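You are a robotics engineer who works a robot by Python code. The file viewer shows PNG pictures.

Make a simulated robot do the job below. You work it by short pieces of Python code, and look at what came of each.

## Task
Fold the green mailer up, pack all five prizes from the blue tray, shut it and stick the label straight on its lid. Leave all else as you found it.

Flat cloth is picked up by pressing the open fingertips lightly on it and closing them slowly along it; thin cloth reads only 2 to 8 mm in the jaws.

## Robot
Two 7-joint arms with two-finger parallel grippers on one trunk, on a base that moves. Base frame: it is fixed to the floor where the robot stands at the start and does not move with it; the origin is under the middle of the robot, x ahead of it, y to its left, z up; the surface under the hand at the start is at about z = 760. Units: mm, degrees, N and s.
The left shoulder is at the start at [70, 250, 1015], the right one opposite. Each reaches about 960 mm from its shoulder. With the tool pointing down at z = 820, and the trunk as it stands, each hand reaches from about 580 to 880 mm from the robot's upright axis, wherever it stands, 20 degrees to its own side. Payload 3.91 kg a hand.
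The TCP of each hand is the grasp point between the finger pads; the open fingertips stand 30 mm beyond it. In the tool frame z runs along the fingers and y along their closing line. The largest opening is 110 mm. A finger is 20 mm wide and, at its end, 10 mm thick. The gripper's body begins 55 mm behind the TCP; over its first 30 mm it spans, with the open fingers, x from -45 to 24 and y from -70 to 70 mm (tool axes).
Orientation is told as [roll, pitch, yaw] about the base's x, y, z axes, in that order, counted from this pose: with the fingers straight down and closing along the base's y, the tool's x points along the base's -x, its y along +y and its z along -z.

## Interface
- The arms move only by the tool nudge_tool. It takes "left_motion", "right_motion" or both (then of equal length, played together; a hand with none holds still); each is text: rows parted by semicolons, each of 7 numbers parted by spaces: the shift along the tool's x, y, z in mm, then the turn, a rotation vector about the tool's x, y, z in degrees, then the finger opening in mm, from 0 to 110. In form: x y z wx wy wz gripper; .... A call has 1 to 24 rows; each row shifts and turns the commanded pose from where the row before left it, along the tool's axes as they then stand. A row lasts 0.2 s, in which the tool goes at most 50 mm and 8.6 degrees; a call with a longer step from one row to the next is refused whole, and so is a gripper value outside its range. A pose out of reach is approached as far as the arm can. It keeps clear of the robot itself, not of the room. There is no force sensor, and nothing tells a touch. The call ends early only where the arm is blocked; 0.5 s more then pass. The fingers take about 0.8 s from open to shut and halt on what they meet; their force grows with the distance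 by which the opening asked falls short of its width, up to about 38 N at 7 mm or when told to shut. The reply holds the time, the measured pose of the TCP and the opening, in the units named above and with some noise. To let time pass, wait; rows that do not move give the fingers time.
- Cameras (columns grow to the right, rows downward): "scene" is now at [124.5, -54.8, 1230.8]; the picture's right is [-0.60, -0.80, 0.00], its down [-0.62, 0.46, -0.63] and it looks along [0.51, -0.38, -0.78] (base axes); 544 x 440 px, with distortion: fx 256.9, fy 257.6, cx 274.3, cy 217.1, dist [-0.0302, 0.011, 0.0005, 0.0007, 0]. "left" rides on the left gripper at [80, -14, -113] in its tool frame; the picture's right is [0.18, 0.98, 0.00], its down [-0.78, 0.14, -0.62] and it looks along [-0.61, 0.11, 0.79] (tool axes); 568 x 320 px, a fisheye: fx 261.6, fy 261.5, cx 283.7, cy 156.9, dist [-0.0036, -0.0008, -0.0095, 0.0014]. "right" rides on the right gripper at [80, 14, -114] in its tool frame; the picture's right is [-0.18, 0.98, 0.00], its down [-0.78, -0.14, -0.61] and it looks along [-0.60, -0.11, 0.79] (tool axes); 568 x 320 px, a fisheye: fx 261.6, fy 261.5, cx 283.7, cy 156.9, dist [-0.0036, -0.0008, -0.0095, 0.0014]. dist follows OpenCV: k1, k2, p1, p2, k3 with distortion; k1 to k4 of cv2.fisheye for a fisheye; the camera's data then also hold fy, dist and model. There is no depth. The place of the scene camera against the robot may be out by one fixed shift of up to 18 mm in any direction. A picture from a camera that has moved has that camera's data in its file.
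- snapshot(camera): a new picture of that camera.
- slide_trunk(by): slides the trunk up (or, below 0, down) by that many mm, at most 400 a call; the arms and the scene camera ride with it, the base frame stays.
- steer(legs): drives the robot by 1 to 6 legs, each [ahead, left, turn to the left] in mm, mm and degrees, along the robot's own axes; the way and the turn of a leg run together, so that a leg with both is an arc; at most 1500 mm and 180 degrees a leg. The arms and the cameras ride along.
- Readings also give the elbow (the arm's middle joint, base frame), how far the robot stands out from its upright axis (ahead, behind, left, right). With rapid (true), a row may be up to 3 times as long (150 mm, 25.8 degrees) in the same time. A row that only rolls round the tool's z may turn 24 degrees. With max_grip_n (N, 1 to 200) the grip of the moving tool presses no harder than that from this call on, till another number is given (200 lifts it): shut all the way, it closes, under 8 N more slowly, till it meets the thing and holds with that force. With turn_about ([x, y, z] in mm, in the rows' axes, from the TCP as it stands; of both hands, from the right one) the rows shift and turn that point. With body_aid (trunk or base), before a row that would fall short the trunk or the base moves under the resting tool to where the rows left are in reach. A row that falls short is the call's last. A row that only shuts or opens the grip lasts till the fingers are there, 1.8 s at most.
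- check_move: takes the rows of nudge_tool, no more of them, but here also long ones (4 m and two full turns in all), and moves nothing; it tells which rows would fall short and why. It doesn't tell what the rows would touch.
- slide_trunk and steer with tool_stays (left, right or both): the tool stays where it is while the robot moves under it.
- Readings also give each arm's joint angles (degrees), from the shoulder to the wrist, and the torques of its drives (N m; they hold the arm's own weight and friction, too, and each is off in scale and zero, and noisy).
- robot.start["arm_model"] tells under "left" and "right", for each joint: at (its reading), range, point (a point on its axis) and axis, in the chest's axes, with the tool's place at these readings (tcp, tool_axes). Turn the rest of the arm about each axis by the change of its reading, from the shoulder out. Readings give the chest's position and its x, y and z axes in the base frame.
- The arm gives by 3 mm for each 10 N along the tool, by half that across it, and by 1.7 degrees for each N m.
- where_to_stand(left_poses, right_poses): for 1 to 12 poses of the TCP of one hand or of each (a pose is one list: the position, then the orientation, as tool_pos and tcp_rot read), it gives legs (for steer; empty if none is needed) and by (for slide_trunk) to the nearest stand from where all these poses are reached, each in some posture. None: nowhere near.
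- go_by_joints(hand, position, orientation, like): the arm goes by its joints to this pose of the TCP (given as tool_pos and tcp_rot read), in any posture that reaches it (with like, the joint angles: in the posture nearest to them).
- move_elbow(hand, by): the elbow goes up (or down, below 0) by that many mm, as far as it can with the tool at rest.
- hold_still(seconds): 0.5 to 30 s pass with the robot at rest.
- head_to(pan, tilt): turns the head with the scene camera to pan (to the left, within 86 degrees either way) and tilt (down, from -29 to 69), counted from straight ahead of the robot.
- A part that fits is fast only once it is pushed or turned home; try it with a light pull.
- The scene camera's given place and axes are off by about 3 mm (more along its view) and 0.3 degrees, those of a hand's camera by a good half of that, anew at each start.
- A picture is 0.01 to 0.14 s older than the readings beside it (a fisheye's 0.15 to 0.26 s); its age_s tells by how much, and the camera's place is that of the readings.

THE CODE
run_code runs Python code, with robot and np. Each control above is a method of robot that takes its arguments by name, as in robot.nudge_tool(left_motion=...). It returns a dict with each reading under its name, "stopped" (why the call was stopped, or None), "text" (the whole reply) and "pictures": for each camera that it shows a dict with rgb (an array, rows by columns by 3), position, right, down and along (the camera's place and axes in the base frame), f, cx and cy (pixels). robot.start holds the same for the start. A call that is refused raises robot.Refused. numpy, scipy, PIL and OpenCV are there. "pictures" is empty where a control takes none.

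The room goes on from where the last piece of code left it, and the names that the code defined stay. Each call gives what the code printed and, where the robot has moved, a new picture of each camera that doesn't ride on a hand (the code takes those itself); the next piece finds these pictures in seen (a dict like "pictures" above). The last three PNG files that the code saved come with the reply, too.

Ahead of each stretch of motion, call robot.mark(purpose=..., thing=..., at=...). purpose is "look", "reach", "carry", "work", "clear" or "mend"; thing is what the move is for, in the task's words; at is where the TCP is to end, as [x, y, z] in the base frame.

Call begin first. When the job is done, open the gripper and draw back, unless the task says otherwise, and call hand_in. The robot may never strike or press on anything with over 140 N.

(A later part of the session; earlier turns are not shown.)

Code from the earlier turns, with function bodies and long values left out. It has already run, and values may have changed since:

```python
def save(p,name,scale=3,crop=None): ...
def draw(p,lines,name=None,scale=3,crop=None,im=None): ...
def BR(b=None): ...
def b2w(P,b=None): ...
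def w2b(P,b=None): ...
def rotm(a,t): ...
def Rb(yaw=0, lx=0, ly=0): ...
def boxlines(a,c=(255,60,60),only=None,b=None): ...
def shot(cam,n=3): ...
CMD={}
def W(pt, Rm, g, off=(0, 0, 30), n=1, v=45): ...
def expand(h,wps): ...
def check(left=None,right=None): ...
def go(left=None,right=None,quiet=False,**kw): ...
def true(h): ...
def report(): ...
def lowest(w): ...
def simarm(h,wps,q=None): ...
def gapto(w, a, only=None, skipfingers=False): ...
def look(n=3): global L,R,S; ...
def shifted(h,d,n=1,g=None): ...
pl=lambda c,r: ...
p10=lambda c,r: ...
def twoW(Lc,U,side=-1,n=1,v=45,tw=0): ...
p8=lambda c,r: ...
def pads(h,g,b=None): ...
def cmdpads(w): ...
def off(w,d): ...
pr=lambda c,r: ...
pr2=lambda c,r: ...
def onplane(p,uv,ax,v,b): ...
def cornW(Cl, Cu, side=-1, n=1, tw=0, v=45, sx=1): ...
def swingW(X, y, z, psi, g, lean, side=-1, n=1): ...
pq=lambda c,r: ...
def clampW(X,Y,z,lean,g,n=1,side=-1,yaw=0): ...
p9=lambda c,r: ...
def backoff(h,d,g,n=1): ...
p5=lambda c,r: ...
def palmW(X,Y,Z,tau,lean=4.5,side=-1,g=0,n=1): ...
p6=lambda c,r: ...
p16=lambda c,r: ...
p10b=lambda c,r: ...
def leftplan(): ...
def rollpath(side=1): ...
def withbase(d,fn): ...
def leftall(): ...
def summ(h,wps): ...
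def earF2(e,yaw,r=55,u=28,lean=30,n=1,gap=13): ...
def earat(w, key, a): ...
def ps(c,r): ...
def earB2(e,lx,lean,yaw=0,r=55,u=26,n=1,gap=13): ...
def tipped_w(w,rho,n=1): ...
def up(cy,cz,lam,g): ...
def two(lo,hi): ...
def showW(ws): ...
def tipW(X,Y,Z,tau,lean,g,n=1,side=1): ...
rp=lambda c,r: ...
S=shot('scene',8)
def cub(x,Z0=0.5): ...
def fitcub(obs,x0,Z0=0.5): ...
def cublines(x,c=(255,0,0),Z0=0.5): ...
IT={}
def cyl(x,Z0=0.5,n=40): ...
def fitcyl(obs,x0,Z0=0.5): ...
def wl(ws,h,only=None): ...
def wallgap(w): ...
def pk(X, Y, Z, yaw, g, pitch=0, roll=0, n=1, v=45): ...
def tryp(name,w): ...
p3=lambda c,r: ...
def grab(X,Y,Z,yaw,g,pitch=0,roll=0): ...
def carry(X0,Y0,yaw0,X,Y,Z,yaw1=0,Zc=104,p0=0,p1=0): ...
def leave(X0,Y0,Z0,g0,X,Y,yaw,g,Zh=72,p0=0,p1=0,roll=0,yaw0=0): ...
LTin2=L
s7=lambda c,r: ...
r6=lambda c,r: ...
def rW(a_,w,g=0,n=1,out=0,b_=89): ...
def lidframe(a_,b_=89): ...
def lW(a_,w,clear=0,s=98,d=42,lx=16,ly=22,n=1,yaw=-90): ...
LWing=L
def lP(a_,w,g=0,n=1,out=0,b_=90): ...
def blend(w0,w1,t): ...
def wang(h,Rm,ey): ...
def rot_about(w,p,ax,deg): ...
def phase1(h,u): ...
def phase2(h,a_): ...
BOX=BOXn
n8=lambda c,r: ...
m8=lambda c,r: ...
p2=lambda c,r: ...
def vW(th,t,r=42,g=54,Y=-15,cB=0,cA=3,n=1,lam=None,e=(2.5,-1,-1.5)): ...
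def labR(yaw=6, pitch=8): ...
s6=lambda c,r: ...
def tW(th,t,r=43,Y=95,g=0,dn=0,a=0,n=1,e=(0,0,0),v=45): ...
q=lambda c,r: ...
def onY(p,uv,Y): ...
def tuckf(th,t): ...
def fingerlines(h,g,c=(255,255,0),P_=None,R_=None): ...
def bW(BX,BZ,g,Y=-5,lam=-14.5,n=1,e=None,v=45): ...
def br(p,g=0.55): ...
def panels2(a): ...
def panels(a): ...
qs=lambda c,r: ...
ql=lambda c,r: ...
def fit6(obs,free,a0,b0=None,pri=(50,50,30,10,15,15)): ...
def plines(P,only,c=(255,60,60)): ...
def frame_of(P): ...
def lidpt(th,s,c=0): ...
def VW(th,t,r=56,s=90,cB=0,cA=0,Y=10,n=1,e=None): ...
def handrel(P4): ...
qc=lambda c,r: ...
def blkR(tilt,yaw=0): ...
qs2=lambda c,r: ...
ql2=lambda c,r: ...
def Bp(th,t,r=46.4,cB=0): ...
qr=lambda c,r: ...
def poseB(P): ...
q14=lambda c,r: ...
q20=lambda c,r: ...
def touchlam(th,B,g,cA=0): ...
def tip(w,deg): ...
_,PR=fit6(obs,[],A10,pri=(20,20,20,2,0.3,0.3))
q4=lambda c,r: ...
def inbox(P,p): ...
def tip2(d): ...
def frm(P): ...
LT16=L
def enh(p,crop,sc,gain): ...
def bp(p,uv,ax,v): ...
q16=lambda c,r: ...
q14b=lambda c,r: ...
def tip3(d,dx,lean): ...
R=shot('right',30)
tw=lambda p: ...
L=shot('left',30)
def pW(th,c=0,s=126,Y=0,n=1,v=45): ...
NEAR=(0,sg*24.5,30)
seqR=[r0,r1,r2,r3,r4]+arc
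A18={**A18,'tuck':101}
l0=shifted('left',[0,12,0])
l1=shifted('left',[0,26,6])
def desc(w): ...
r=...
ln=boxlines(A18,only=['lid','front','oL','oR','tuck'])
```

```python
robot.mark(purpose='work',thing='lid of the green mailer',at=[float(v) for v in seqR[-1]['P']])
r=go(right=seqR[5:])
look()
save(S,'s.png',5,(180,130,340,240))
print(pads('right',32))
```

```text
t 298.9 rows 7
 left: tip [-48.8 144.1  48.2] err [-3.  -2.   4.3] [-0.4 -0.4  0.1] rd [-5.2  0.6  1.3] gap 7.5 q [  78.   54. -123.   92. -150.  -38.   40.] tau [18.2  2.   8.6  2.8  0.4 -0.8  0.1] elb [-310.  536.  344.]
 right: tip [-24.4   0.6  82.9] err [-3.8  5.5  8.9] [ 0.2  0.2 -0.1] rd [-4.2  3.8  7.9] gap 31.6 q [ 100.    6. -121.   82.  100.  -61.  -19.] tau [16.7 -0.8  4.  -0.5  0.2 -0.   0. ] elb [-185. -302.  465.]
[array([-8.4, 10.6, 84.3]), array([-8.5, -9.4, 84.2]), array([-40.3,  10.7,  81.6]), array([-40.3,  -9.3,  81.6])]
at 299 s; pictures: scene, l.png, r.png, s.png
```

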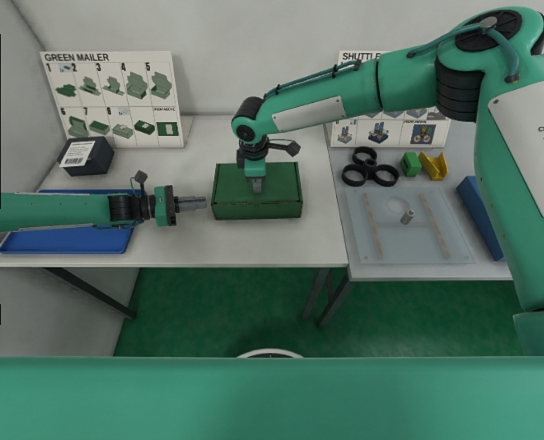

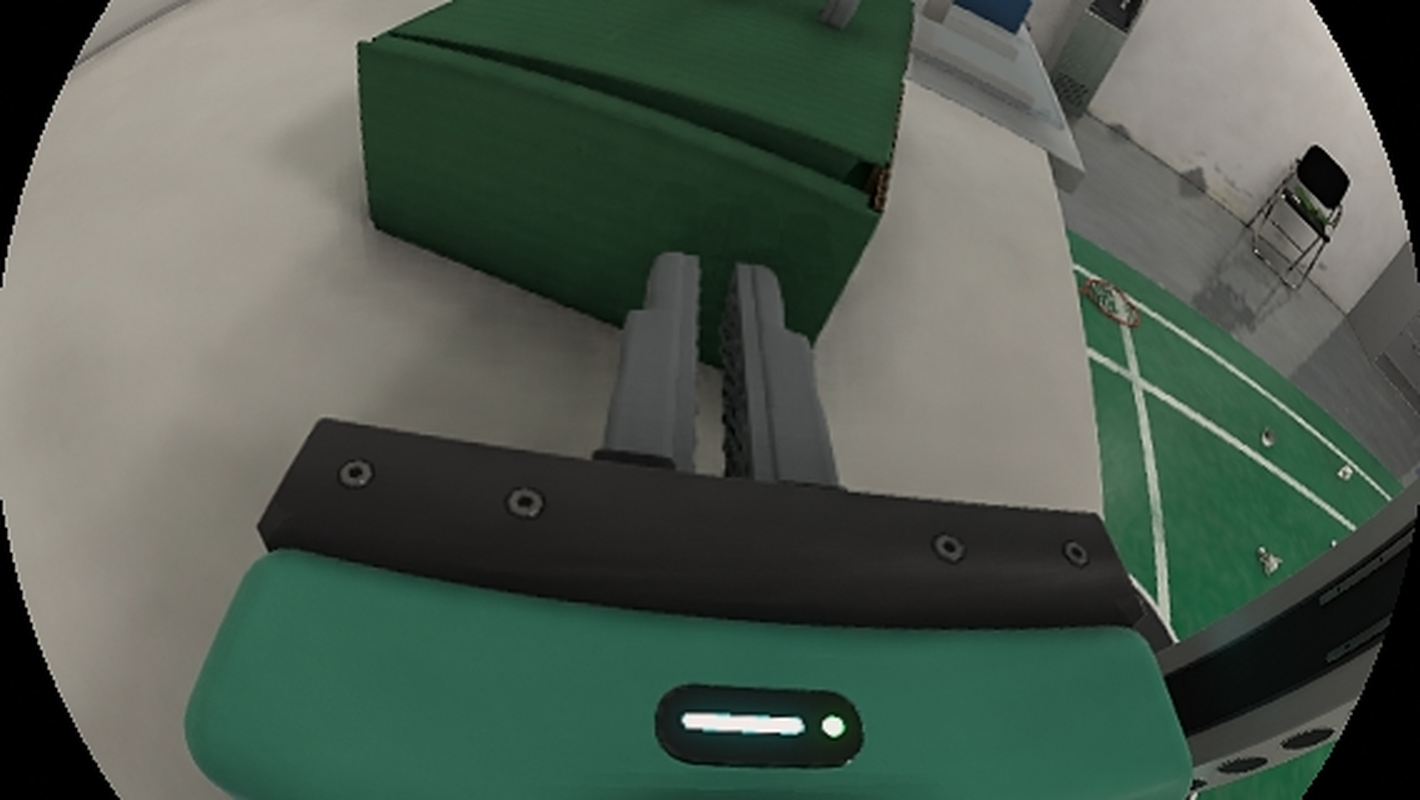

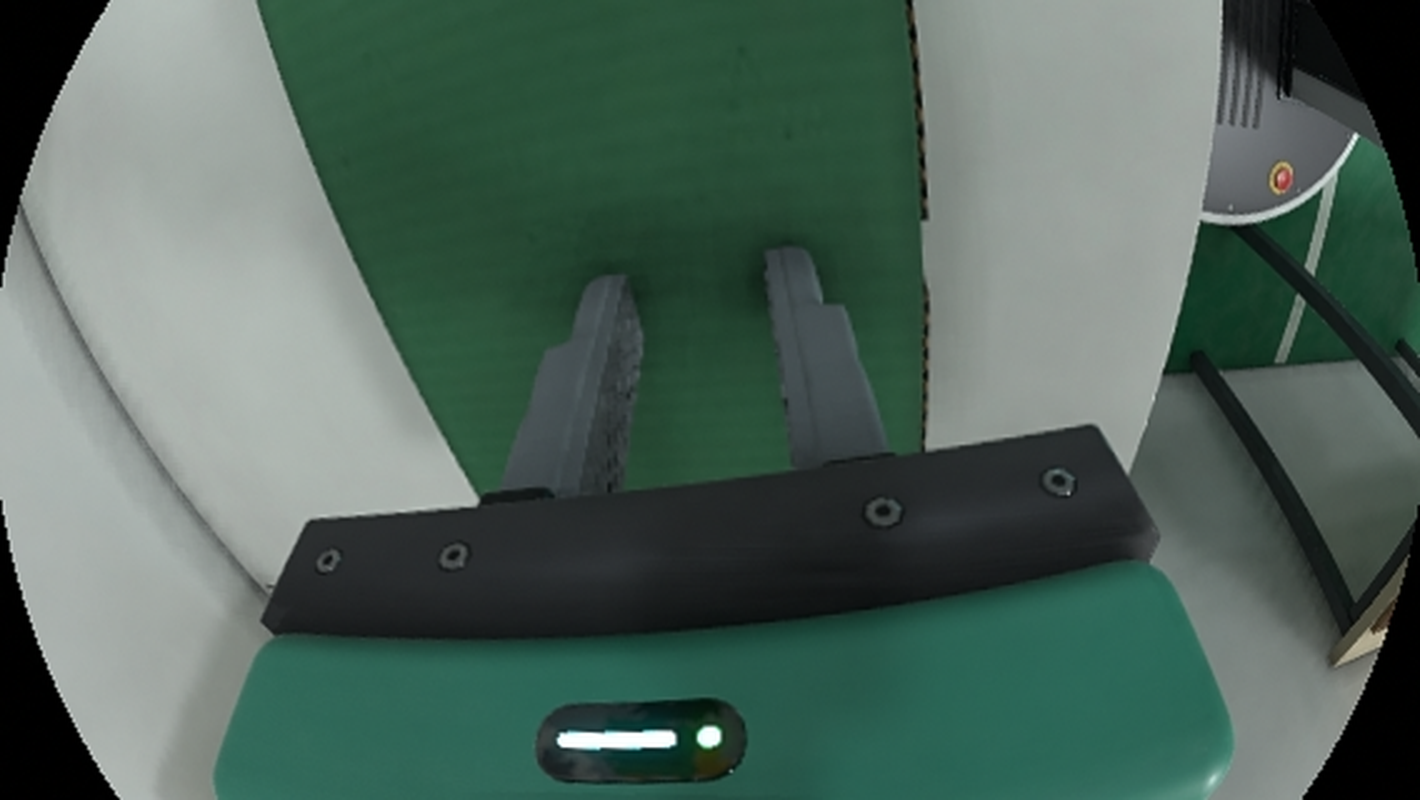

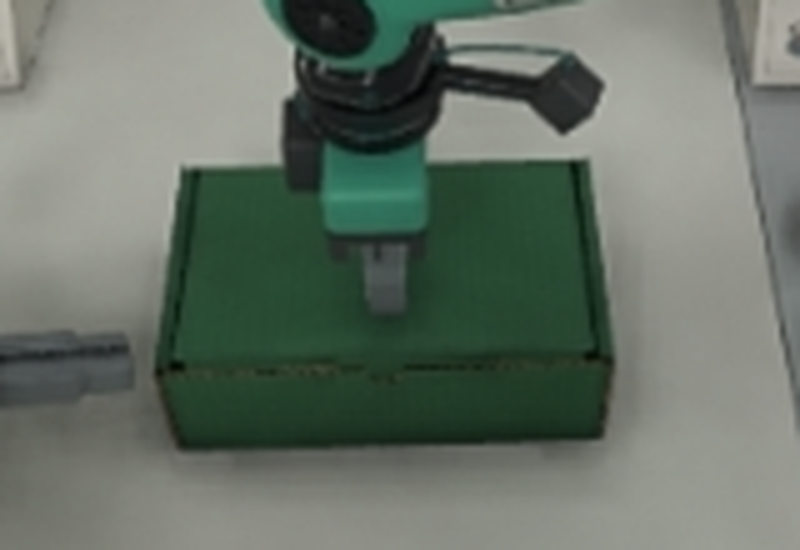

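```python
L=shot('left',8); LP1=L; SP1=S; RP1=R
save(br(L,0.6),'l.png',8,(270,0,400,110))
pics=[k for k,v in globals().items() if isinstance(v,dict) and 'rgb' in v]
print(pics)
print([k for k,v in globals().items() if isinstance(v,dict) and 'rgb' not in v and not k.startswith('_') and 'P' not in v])
```

```text
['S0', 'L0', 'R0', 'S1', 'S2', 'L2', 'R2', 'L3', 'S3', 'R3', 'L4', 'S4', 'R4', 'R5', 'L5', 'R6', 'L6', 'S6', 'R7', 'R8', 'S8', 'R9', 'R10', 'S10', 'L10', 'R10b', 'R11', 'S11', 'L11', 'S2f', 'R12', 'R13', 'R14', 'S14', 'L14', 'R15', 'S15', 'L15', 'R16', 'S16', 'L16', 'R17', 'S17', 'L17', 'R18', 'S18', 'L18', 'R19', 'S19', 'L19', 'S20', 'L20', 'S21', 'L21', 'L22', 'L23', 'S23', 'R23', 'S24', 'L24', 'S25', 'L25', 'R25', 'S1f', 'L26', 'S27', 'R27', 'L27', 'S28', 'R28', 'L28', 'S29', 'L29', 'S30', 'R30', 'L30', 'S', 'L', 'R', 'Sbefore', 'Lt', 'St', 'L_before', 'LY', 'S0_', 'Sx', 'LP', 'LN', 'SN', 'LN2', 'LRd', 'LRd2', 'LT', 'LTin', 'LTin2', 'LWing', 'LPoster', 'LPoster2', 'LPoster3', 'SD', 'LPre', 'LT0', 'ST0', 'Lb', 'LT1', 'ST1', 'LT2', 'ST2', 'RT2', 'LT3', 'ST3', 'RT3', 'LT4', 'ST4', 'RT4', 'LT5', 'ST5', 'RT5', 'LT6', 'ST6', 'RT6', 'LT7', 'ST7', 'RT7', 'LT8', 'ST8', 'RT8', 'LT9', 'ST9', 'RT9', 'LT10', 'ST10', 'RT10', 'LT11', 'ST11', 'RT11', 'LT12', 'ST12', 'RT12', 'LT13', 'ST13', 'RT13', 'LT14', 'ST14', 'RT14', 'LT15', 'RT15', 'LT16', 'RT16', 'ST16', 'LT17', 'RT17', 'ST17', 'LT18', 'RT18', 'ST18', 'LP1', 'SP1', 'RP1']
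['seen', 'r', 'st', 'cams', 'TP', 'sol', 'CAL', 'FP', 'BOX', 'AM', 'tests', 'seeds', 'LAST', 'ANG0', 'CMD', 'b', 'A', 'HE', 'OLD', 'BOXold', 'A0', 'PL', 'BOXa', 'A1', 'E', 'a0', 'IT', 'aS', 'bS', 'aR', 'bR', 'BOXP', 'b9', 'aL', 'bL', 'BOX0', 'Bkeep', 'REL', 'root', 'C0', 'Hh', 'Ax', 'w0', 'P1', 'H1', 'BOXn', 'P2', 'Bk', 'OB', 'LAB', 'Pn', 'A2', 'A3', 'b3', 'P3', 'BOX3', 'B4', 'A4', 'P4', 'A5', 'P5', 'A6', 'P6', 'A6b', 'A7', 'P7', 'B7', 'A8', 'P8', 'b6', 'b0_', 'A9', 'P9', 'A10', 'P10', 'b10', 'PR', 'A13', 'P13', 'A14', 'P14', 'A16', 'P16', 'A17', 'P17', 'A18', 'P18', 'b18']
at 299 s; pictures: l.png
```

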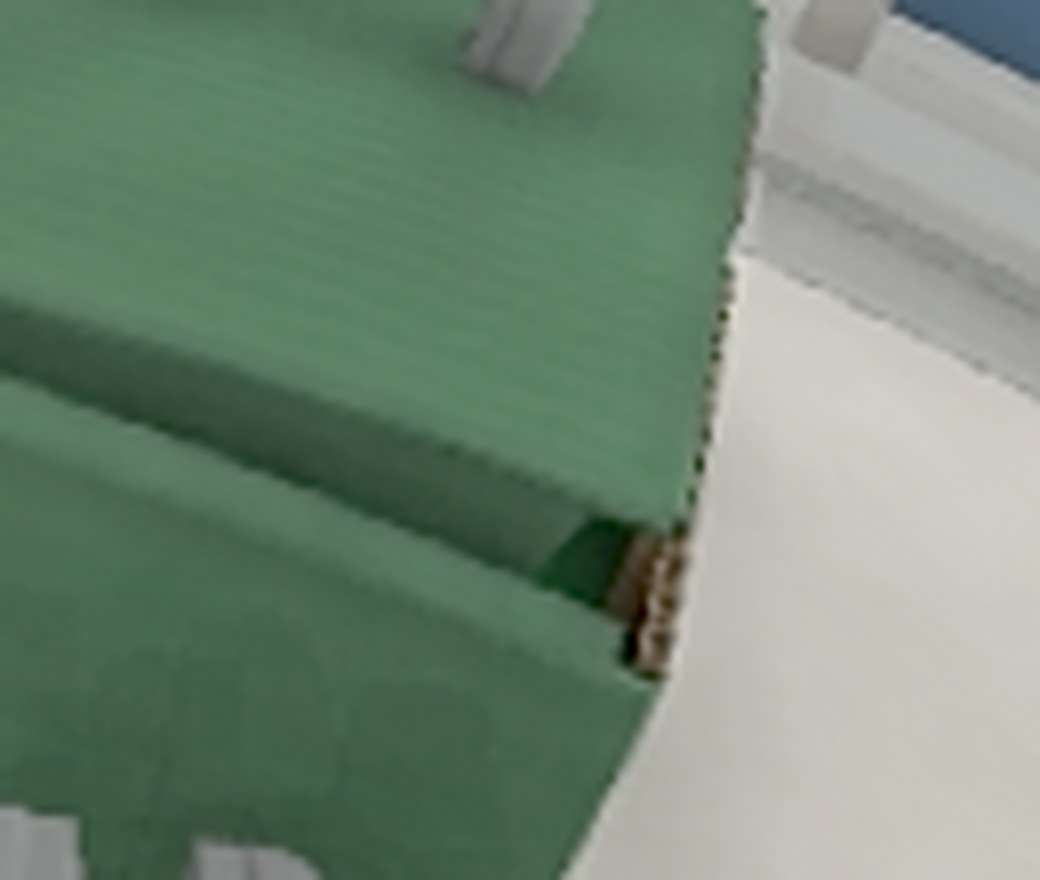

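```python
print(PR); print(IT)
save(br(LTin2,0.7),'a.png',2); save(br(LWing,0.7),'b.png',2); save(br(LT16,0.6),'c.png',2)
```

```text
{'base': array([[ 401.58, -511.52,  765.86],
       [ 559.42, -518.53,  765.74],
       [ 570.35, -272.78,  765.42],
       [ 412.5 , -265.76,  765.54]]), 'front': array([[ 401.71, -508.52,  765.86],
       [ 398.51, -508.28,  837.79],
       [ 409.17, -268.52,  837.47],
       [ 412.37, -268.76,  765.54]]), 'back': array([[ 559.56, -515.54,  765.74],
       [ 557.09, -515.33,  839.2 ],
       [ 567.75, -275.57,  838.88],
       [ 570.22, -275.77,  765.42]]), 'lid': array([[ 557.45, -507.34,  839.19],
       [ 411.13, -500.76,  894.31],
       [ 421.07, -276.98,  894.01],
       [ 567.4 , -283.56,  838.89]]), 'tuck': array([[ 411.35, -495.76,  894.3 ],
       [ 402.87, -494.45,  844.02],
       [ 401.26, -489.39,  833.17],
       [ 400.99, -478.37,  828.72],
       [ 408.99, -298.55,  828.48],
       [ 410.23, -287.59,  832.9 ],
       [ 412.29, -282.66,  843.74],
       [ 420.85, -281.98,  894.02]]), 'eFL': array([[ 412.24, -268.75,  768.54],
       [ 486.05, -272.02,  772.83],
       [ 483.78, -271.85,  823.78],
       [ 460.29, -270.8 ,  834.75],
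       [ 409.26, -268.53,  835.47]]), 'eBL': array([[ 570.12, -275.77,  768.42],
       [ 496.2 , -272.48,  766.93],
       [ 494.45, -272.34,  818.9 ],
       [ 517.05, -273.32,  830.67],
       [ 567.84, -275.57,  836.38]]), 'wL': array([[ 564.12, -283.41,  840.12],
       [ 559.66, -283.58,  831.12],
       [ 542.66, -283.5 ,  817.22],
       [ 515.38, -282.97,  807.2 ],
       [ 481.68, -282.03,  802.81],
       [ 424.64, -279.47,  824.29],
       [ 427.15, -277.25,  891.72]]), 'oL': array([[ 411.51, -265.72,  765.54],
       [ 571.35, -272.82,  765.41],
       [ 571.45, -271.84,  838.41],
       [ 411.61, -264.73,  838.53]]), 'sL': array([[ 415.6 , -264.91,  838.53],
       [ 567.45, -271.66,  838.41],
       [ 567.1 , -279.61,  839.22],
       [ 415.25, -272.86,  839.33]]), 'iL': array([[ 415.25, -272.86,  839.33],
       [ 567.1 , -279.61,  839.22],
       [ 564.01, -280.42,  769.23],
       [ 418.15, -273.94,  769.34]]), 'eFR': array([[ 401.58, -508.51,  768.86],
       [ 475.39, -511.79,  773.15],
       [ 473.12, -511.62,  824.1 ],
       [ 449.63, -510.56,  835.06],
       [ 398.6 , -508.29,  835.79]]), 'eBR': array([[ 559.46, -515.53,  768.74],
       [ 485.54, -512.24,  767.25],
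       [ 483.79, -512.1 ,  819.22],
       [ 506.39, -513.09,  830.99],
       [ 557.18, -515.34,  836.7 ]]), 'wR': array([[ 554.18, -507.19,  840.42],
       [ 549.74, -506.66,  831.42],
       [ 532.8 , -505.26,  817.52],
       [ 505.58, -503.4 ,  807.5 ],
       [ 471.93, -501.35,  803.1 ],
       [ 414.89, -498.78,  824.58],
       [ 417.2 , -501.03,  892.02]]), 'oR': array([[ 400.58, -511.47,  765.86],
       [ 560.42, -518.58,  765.74],
       [ 560.44, -519.38,  838.74],
       [ 400.6 , -512.27,  838.86]]), 'sR': array([[ 404.6 , -512.45,  838.86],
       [ 556.45, -519.2 ,  838.74],
       [ 556.8 , -511.24,  839.52],
       [ 404.95, -504.49,  839.64]]), 'iR': array([[ 404.95, -504.49,  839.64],
       [ 556.8 , -511.24,  839.52],
       [ 553.78, -510.35,  769.53],
       [ 407.93, -503.86,  769.64]])}
{'yellow': array([-87.6 , 411.87,  -9.92,  99.53,  57.18,  12.96]), 'navy': array([-20.96, 524.95,  -4.43,  85.83,  56.49,  16.58]), 'red': array([-22.05, 620.29,  63.63,  79.97,  53.34,  25.5 ]), 'tin': array([  8.49, 397.79,  53.78,  23.4 ]), 'tape': array([-115.13,  591.4 ,   46.  ,   24.91])}
at 299 s; pictures: a.png, b.png, c.png
```

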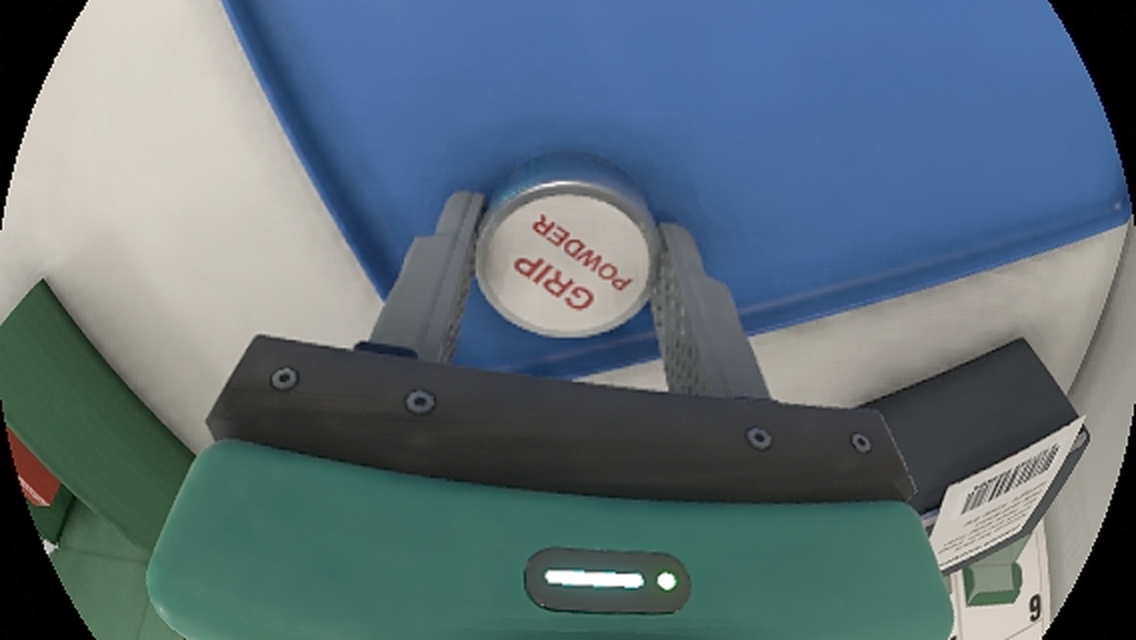

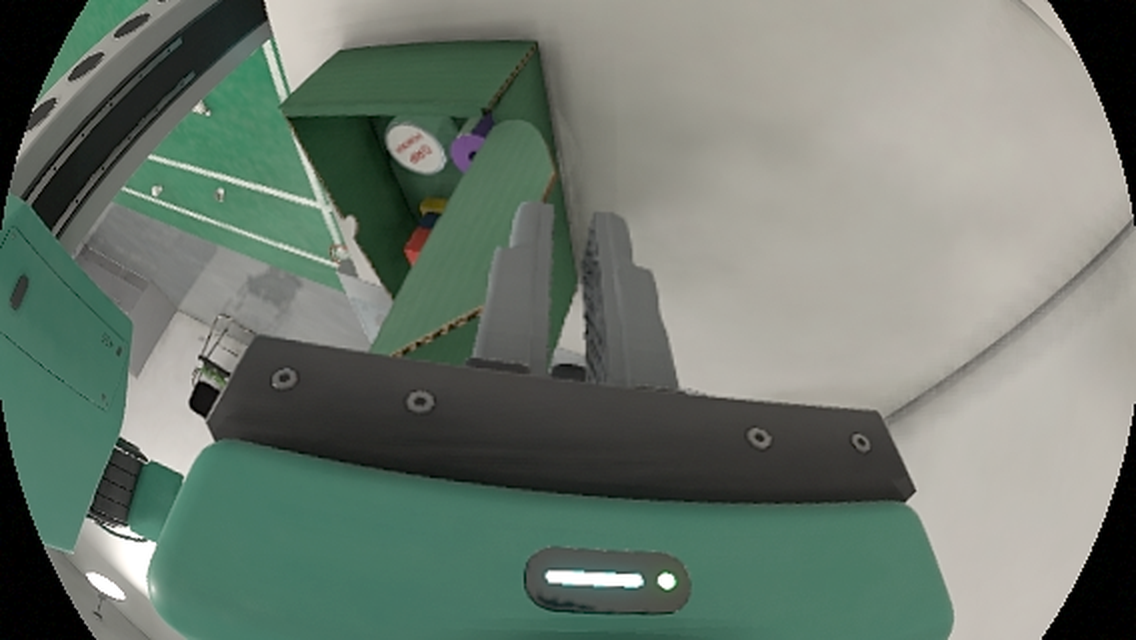

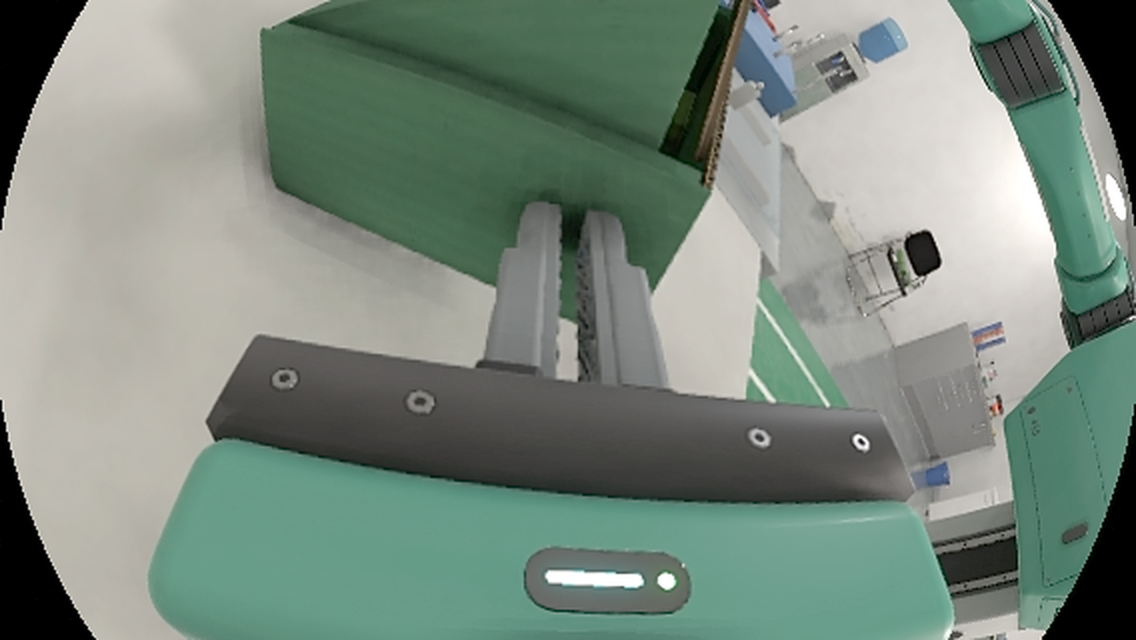

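```python
a=dict(A18); 
for th in (3.0,):
    a['lid']=90-1.97-th; a['tuck']=92
    ln=boxlines(a,only=['lid','front','oL','sL','tuck','wL'])
    draw(br(L,0.6),ln,'l.png',8,(270,0,400,110))
    draw(br(L,0.6),ln,'a.png',8,(130,0,260,70))
    draw(br(S,0.7),boxlines(a,only=['lid','front','oL','oR']),'s.png',10,(200,150,320,230))
print(w2b(b2w(panels(a)['tuck'])).round(1)); print(panels(a)['front'].round(1))
```

```text
[[ -79.8 -107.    81.6]
 [ -80.7 -106.    30.7]
 [ -80.9 -101.    19.7]
 [ -81.   -90.    15.2]
 [ -81.    90.    15.2]
 [ -80.9  101.    19.7]
 [ -80.7  106.    30.7]
 [ -79.8  107.    81.6]]
[[ -79.  -120.     0. ]
 [ -82.3 -120.    71.9]
 [ -82.3  120.    71.9]
 [ -79.   120.     0. ]]
at 299 s; pictures: l.png, a.png, s.png
```

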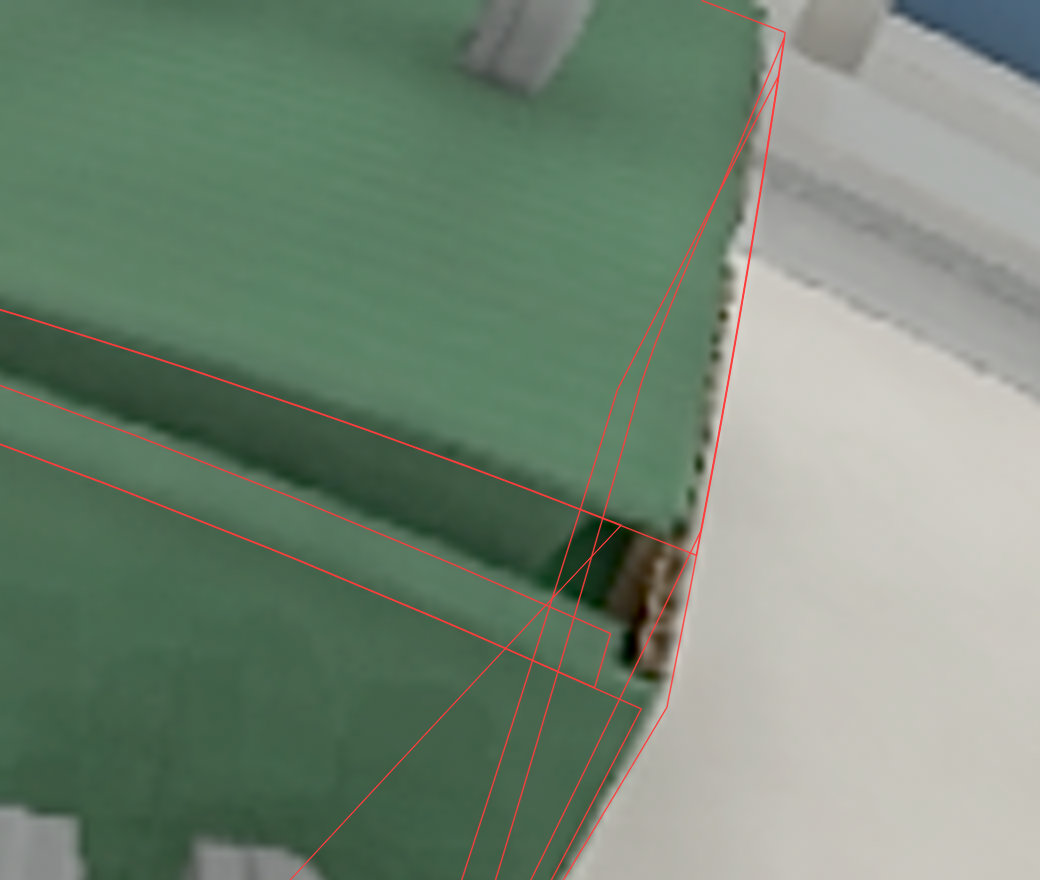

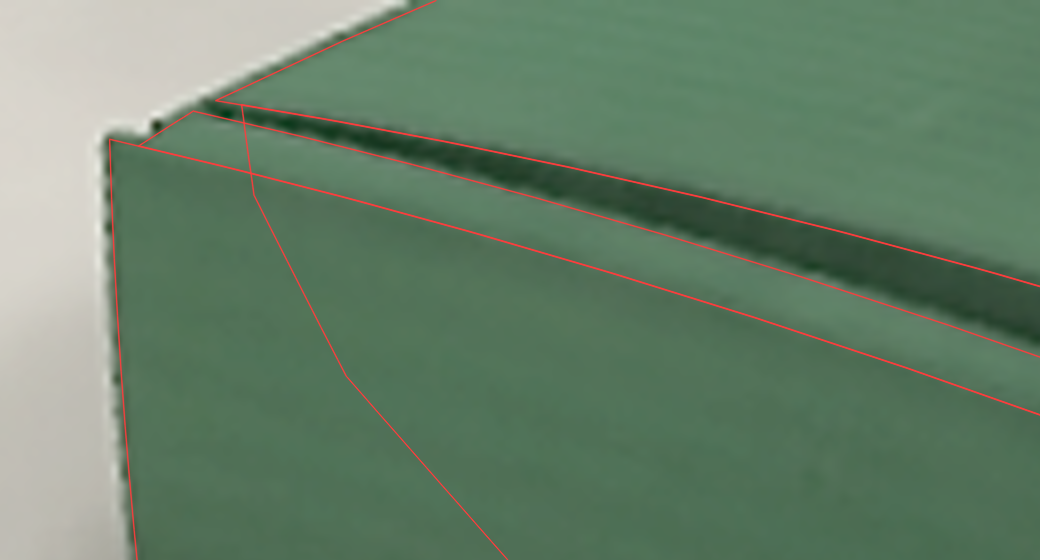

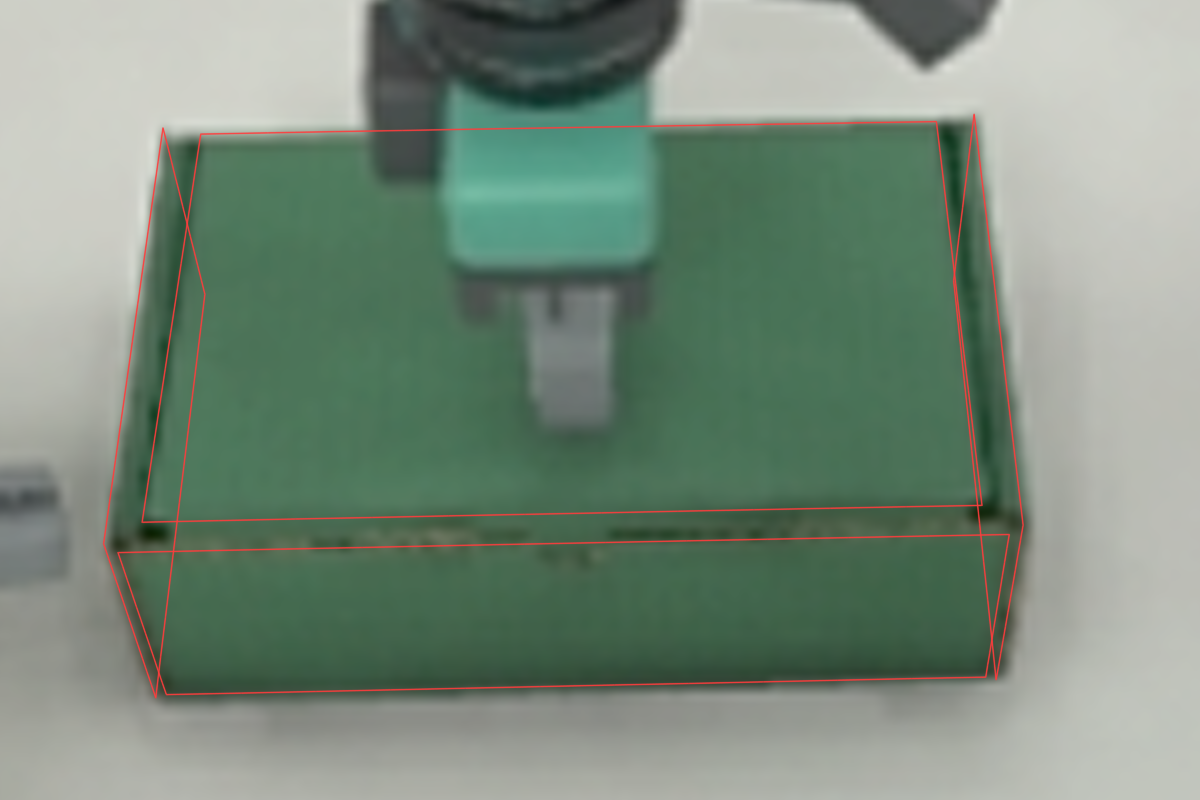

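```python
w=pW(-3.0,n=3); w['P']=w['P']+BR()@np.array([-0.0,0,0])
print(desc(w))
robot.mark(purpose='work',thing='lid of the green mailer',at=[float(v) for v in w['P']])
r=go(right=[w,dict(w,n=1)])
look()
save(br(S,0.7),'s.png',10,(200,150,320,230)); save(br(L,0.6),'l.png',8,(270,0,400,110))
print(pads('right',32))
```

```text
('tip', [-20.4, -5.0, 67.4], 'z', [0.09, 0.0, -1.0], 'x', [-0.0, -1.0, -0.0], 'g', 32.0, 'n', 3, 'v', 45)
t 299.7 rows 4
 left: tip [-48.9 144.3  47.9] err [-3.1 -1.9  4. ] [-0.4 -0.4  0.1] rd [-5.3  0.6  1.1] gap 7.5 q [  78.   53. -123.   91. -150.  -38.   40.] tau [18.   1.8  8.3  2.8  0.3 -1.  -0. ] elb [-312.  534.  342.]
 right: tip [-24.4   1.6  80.9] err [-3.5  6.6 13.5] [ 0.1  0.9 -0.1] rd [-2.9  4.  13.6] gap 32.2 q [ 100.    5. -120.   81.  101.  -61.  -20.] tau [10.2 -1.6 -0.8 -1.  -0.5  0.8  0. ] elb [-184. -305.  460.]
[array([-8.4, 11.6, 82. ]), array([-8.5, -8.4, 82. ]), array([-40.3,  11.7,  79.7]), array([-40.4,  -8.3,  79.7])]
at 300 s; pictures: scene, r.png, s.png, l.png
```

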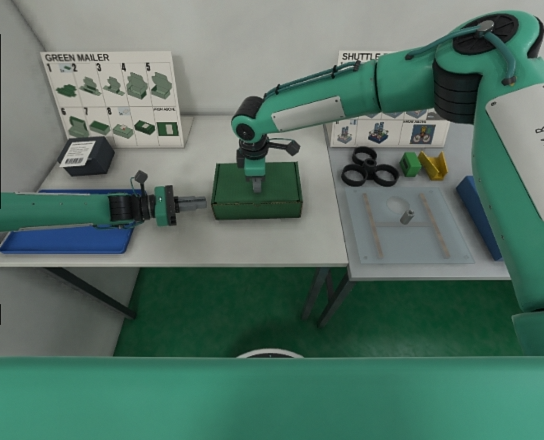

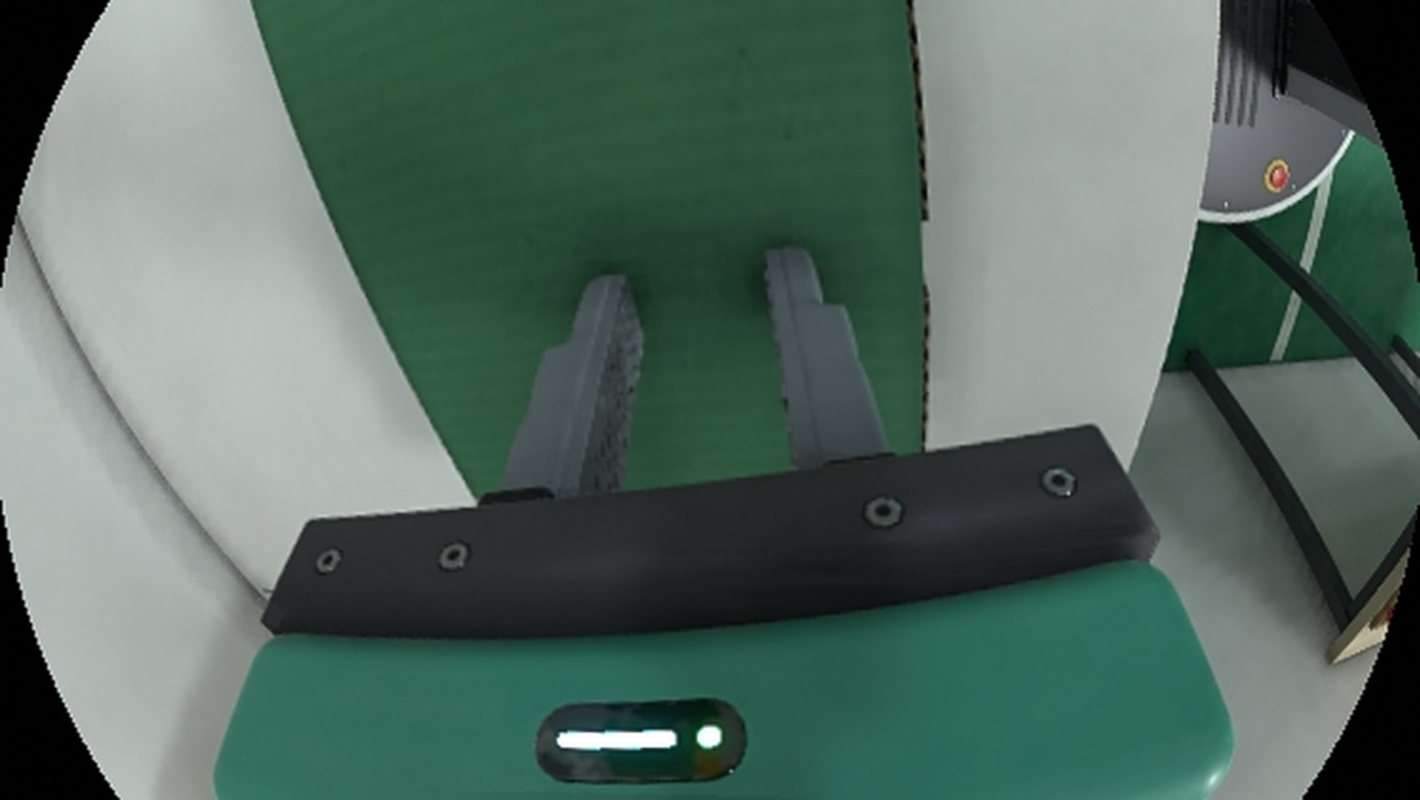

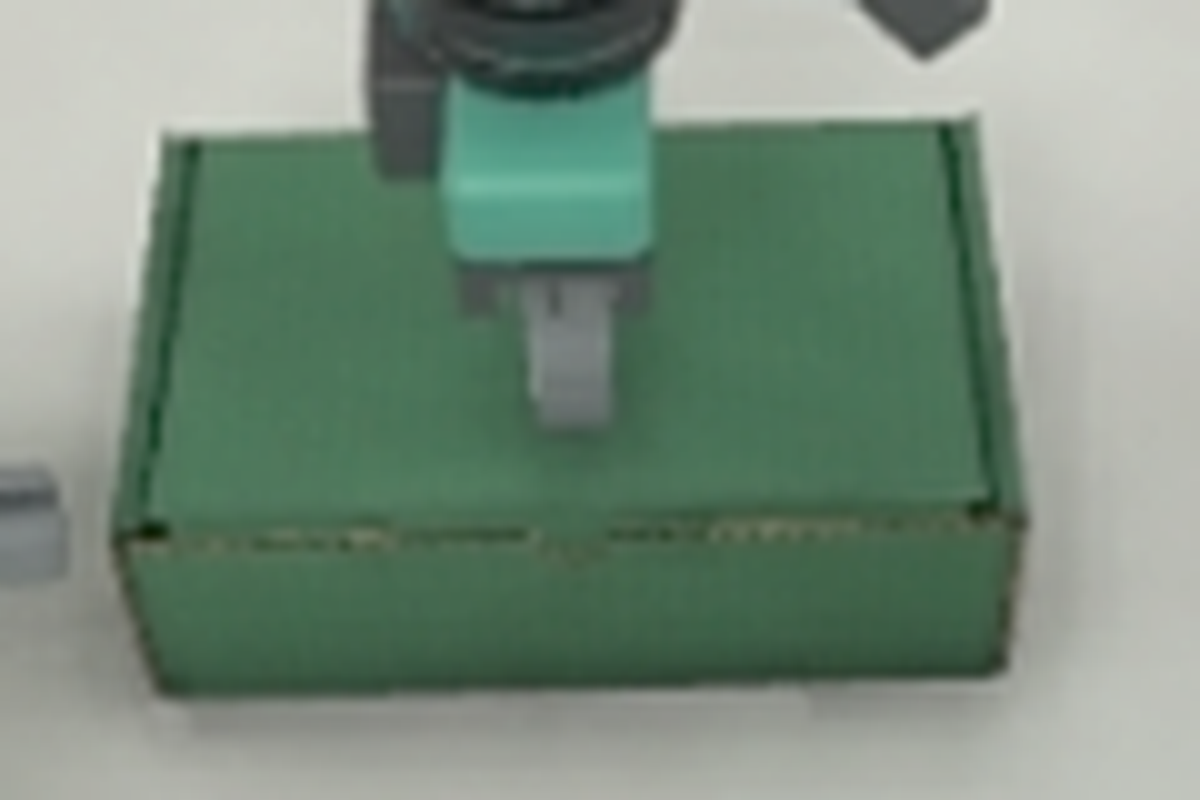

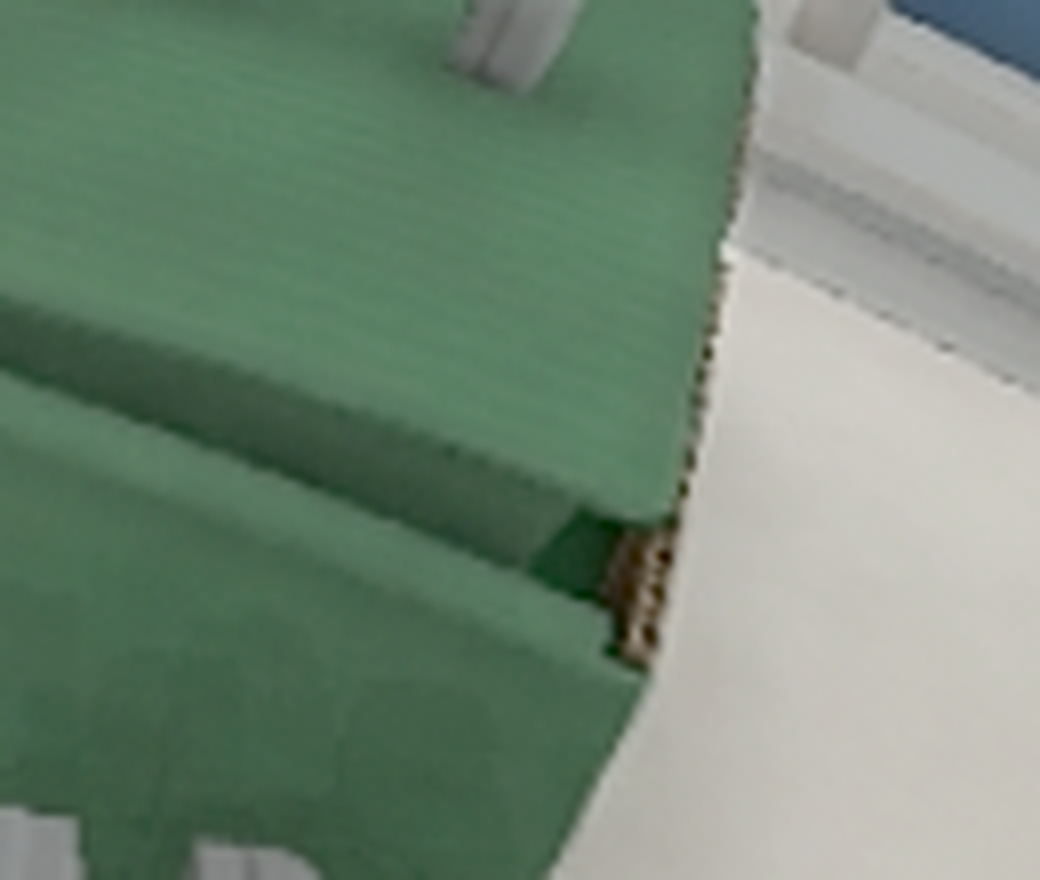

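```python
import linecache
ks=[k for k in linecache.cache if not k.startswith('/')]
print(len(ks),ks[-30:])
```

```text
264 ['code234', 'code235', 'code236', 'code237', 'code238', 'code239', 'code240', 'code241', 'code242', 'code243', 'code244', 'code245', 'code246', 'code247', 'code248', 'code249', 'code250', 'code251', 'code252', 'code253', 'code254', 'code255', 'code256', 'code257', 'code258', 'code259', 'code260', 'code261', 'code262', 'code263']
at 300 s; pictures: none, as the robot has not moved
```

```python
print([j['range'] for j in robot.start['arm_model']['right']['joints']] if 'joints' in robot.start['arm_model']['right'] else robot.start['arm_model']['right'])
for k in ['BOX0','BOXold','Bkeep','BOXP']: print(k,globals()[k])
# table front edge
for uv in [(150,266.5),(250,266),(330,265)]: print(onplane(S,np.array(uv),2,-2,BOX).round(0))
CP=(-9.5,0,30)
def bpt(p,al,xp):
    # box point p when the box is tipped back by al about its back bottom edge, which lies at X=xp
    return rotm([0,1,0],np.radians(al))@(np.asarray(p,float)-[80.3,0,-1.8])+[xp,0,-1.8]
def gR(al,xp,Y=-120.5,ph0=-50,c=(-45,42),e=(3.6,0,-1.8),n=1,g=32):
    return W(bpt([c[0],Y,c[1]],al,xp)+e,rotm([0,1,0],np.radians(ph0+al))@Rb(90,0,-20),g,off=CP,n=n)
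RL0=BR().T@CMD['left']['R']
def gL(al,xp,Y=120.2,c=(-46,42),e=(1.9,0,-3.6),n=1,k=0.0):
    return W(bpt([c[0],Y,c[1]],al,xp)+e,RL0@rotm([0,0,1],-np.radians(al*k)),7,n=n)
prof=[(0,80.3),(5,76),(12,66),(20,53),(28,39),(36,24),(44,10),(52,0),(60,-3),(68,-3),(76,-3),(82,-3),(85,-3)]
for ph0 in(-45,-55,-65):
    st=gR(0,80.3,Y=-137,ph0=ph0)
    ws=[shifted('right',[0,0,30]),st]+[gR(a,x,ph0=ph0) for a,x in prof]
    sm=simarm('right',ws); print(ph0)
    for o in sm[-13::3]: print('  ',o)
    check(right=ws)
ws=[gL(a,x) for a,x in prof]
for o in simarm('left',ws)[::3]: print('  L',o)
check(left=ws)
```

```text
{'at': [79.15, 81.4, -51.71, 118.44, -77.72, 114.77, -140.84], 'range': [[-66.0, 170.0], [-23.0, 147.0], [-147.0, 147.0], [2.0, 144.0], [-164.0, 164.0], [-115.0, 115.0], [-172.0, 172.0]], 'point': [[66.6, -172.3, -3.6], [66.6, -247.9, -3.4], [84.2, -366.6, -6.5], [142.9, -641.1, -4.4], [236.9, -589.3, 49.5], [413.4, -444.6, 155.5], [413.7, -444.8, 100.5]], 'axis': [[0.0, -1.0, 0.0021], [-0.1849, -0.002, -0.9828], [0.1469, -0.9888, -0.0256], [-0.4571, -0.0908, 0.8848], [0.7014, 0.5749, 0.4213], [-0.6316, 0.7753, -0.0063], [0.006, -0.0032, -1.0]], 'slides': [False, False, False, False, False, False, False], 'tcp': [414.5, -445.2, -34.5], 'tool_axes': [[-1.0, -0.0001, -0.006], [-0.0001, 1.0, -0.0032], [0.006, -0.0032, -1.0]]}
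BOX0 {'o': array([ 428.75, -367.33,  762.84]), 'yaw': np.float64(-2.3319955361326588)}
BOXold {'o': array([ 430.81, -368.09,  762.84]), 'yaw': np.float64(-2.831995536132659)}
Bkeep {'o': array([ 407.52, -388.36,  762.84]), 'yaw': np.float64(8.362089404292206)}
BOXP {'o': array([ 426.15, -369.94,  762.84]), 'yaw': np.float64(-2.031995536132659)}
[-224.  279.   -2.]
[-229.   18.   -2.]
[-233. -191.   -2.]
-45
   (7, array([  81.,   41., -116.,  113.,   15.,  -43.,   13.]), np.float64(0.0), array([-280., -522.,  350.]), 17)
   (10, array([  96.,   38., -120.,  110.,   61.,  -38.,   -9.]), np.float64(0.0), array([-265., -508.,  431.]), 63)
   (13, array([  98.,   34., -115.,   96.,  108.,  -52.,  -39.]), np.float64(0.0), array([-252., -487.,  448.]), 108)
   (16, array([  93.,   23., -110.,   66.,  131.,  -80.,  -53.]), np.float64(0.0), array([-213., -418.,  416.]), 113)
   (19, array([  85.,    5., -113.,   25.,  142., -107.,  -65.]), np.float64(0.2), array([-186., -294.,  365.]), 103)
20 rows: every row is in reach
-55
   (8, array([  77.,   41., -115.,  114.,   -3.,  -48.,   20.]), np.float64(0.0), array([-288., -525.,  326.]), 15)
   (11, array([  93.,   40., -120.,  114.,   39.,  -40.,    5.]), np.float64(0.0), array([-271., -518.,  414.]), 60)
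   (14, array([ 100.,   36., -118.,  103.,   94.,  -44.,  -30.]), np.float64(0.0), array([-261., -498.,  457.]), 103)
   (17, array([  95.,   27., -111.,   76.,  124.,  -69.,  -51.]), np.float64(0.0), array([-225., -442.,  431.]), 117)
   (20, array([  89.,   13., -110.,   44.,  136.,  -92.,  -61.]), np.float64(0.0), array([-193., -352.,  392.]), 106)
21 rows: every row is in reach
-65
   (9, array([  72.,   41., -116.,  113.,  -20.,  -53.,   26.]), np.float64(0.0), array([-293., -523.,  303.]), 13)
   (12, array([  88.,   41., -118.,  117.,   19.,  -45.,   14.]), np.float64(0.0), array([-278., -525.,  388.]), 57)
   (15, array([ 101.,   38., -120.,  109.,   75.,  -40.,  -16.]), np.float64(0.0), array([-268., -507.,  458.]), 99)
   (18, array([  97.,   30., -113.,   85.,  116.,  -59.,  -47.]), np.float64(0.0), array([-236., -462.,  445.]), 121)
   (21, array([  91.,   19., -110.,   57.,  130.,  -81.,  -58.]), np.float64(0.0), array([-203., -392.,  409.]), 110)
22 rows: every row is in reach
  L (0, array([  80.,   49., -126.,   90., -144.,  -37.,   37.]), np.float64(0.0), array([-291.,  515.,  344.]), 17)
  L (3, array([  86.,   51., -128.,   96., -144.,  -35.,   39.]), np.float64(0.0), array([-300.,  528.,  372.]), 58)
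  L (6, array([  91.,   53., -129.,   99., -145.,  -33.,   42.]), np.float64(0.0), array([-307.,  536.,  394.]), 93)
  L (9, array([  93.,   49., -130.,   93., -146.,  -36.,   47.]), np.float64(0.0), array([-287.,  518.,  404.]), 107)
  L (12, array([  92.,   45., -130.,   84., -146.,  -40.,   51.]), np.float64(0.0), array([-266.,  494.,  401.]), 103)
13 rows: every row is in reach
at 300 s; pictures: scene
```

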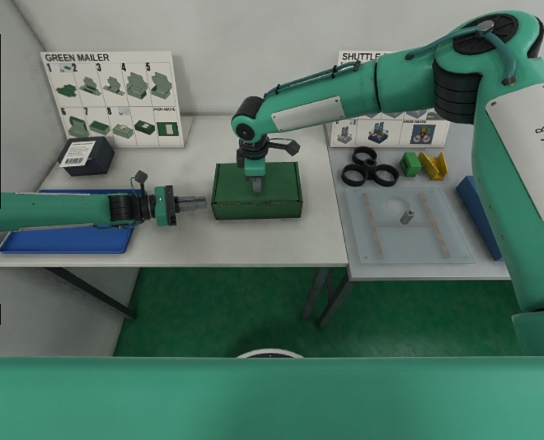

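```python
A19={**A18,'lid':90-1.97-3.2,'tuck':92}
PH0=-55
rSt=gR(0,80.3,Y=-136,ph0=PH0); rSt['v']=35
cur=dict(CMD['right'])
def mid(t,pt): return W(np.array(pt,float)+[3.6,-4,-1.8],BR().T@blend(cur,rSt,t),32,off=CP)
seq=[shifted('right',[0,-8,30]),mid(.28,[-27,-60,122]),mid(.56,[-33,-125,120]),mid(.84,[-42,-155,82]),rSt]
E=expand('right',seq)
for p in E: print(w2b(p['P']+p['R']@[0,0,30]).round(0),gapto(dict(p,P=p['P']-BR()@[3.6,-4,-1.8]),A19,['lid','oR','sR','front']),round(lowest(p)))
for o in simarm('right',seq): print(o)
check(right=seq)
```

```text
[-20. -13.  97.] {'front': 41, 'lid': 16} 95
[-22. -43. 108.] {'lid': 24} 103
[-23. -73. 119.] {'lid': 31} 110
[ -25. -106.  118.] {'lid': 27, 'oR': 36, 'sR': 34} 106
[ -28. -138.  117.] {'front': 44, 'lid': 28, 'oR': 33, 'sR': 33} 101
[ -32. -153.   98.] {'front': 34, 'lid': 29, 'oR': 20, 'sR': 20} 79
[ -36. -168.   78.] {'front': 41, 'lid': 44, 'oR': 31, 'sR': 31} 58
[ -37. -157.   58.] {'front': 30, 'lid': 31, 'oR': 19, 'sR': 19} 36
[ -39. -145.   38.] {'front': 19, 'lid': 25, 'oR': 8, 'sR': 12} 15
(0, array([ 100.,    8., -119.,   82.,  100.,  -63.,  -21.]), np.float64(0.0), array([-191., -315.,  469.]), 95)
(1, array([ 103.,   14., -119.,   92.,   91.,  -58.,  -16.]), np.float64(0.0), array([-202., -360.,  482.]), 103)
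(2, array([ 104.,   21., -120.,  100.,   80.,  -54.,  -11.]), np.float64(0.0), array([-217., -405.,  487.]), 110)
(3, array([ 103.,   28., -120.,  107.,   66.,  -51.,   -5.]), np.float64(0.0), array([-235., -451.,  475.]), 106)
(4, array([ 100.,   36., -119.,  113.,   52.,  -49.,   -2.]), np.float64(0.0), array([-260., -497.,  455.]), 101)
(5, array([  94.,   41., -118.,  116.,   35.,  -48.,    4.]), np.float64(0.0), array([-277., -525.,  418.]), 79)
(6, array([  87.,   46., -117.,  117.,   18.,  -45.,    9.]), np.float64(0.0), array([-299., -548.,  382.]), 58)
(7, array([  81.,   45., -115.,  116.,    7.,  -46.,   14.]), np.float64(0.0), array([-300., -545.,  351.]), 36)
(8, array([  75.,   44., -113.,  114.,   -3.,  -46.,   18.]), np.float64(0.0), array([-303., -539.,  320.]), 15)
9 rows: every row is in reach
at 300 s; pictures: scene
```

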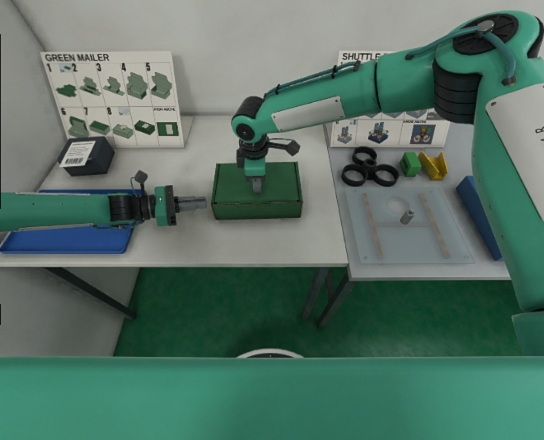

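```python
robot.mark(purpose='mend',thing='green mailer',at=rSt['P'].tolist())
r=go(right=seq)
look(6)
save(br(S,0.7),'s.png',5,(180,130,360,250)); save(br(L,0.6),'l.png',8,(270,0,400,110)); save(br(R,0.7),'r.png',2.5)
P_,R_=true('right'); print('right',[w2b(P_+R_@[-9.5,y,30]).round(1) for y in(-26,-16,16,26)])
```

```text
t 302.0 rows 9
 left: tip [-46.8 143.8  48.2] err [-1.  -2.4  4.3] [-0.4 -0.3  0.1] rd [-3.9 -0.9  1.3] gap 7.5 q [  79.   54. -123.   92. -150.  -38.   40.] tau [16.9  2.5  8.2  2.2  0.4 -1.   0. ] elb [-315.  536.  341.]
 right: tip [ -42.9 -140.1   39.9] err [-4.1  4.8  1.6] [-0.1  0.   0. ] rd [-1.6  3.1  0.6] gap 31.9 q [  80.   42. -120.  116.   -5.  -49.   24.] tau [18.9  1.2  7.7  3.1 -0.6 -0.1  0. ] elb [-284. -530.  340.]
right [array([ -30.6, -131.2,   63.1]), array([ -36.4, -131.2,   54.9]), array([ -54.7, -131.2,   28.7]), array([ -60.5, -131.2,   20.5])]
at 302 s; pictures: scene, s.png, l.png, r.png
```

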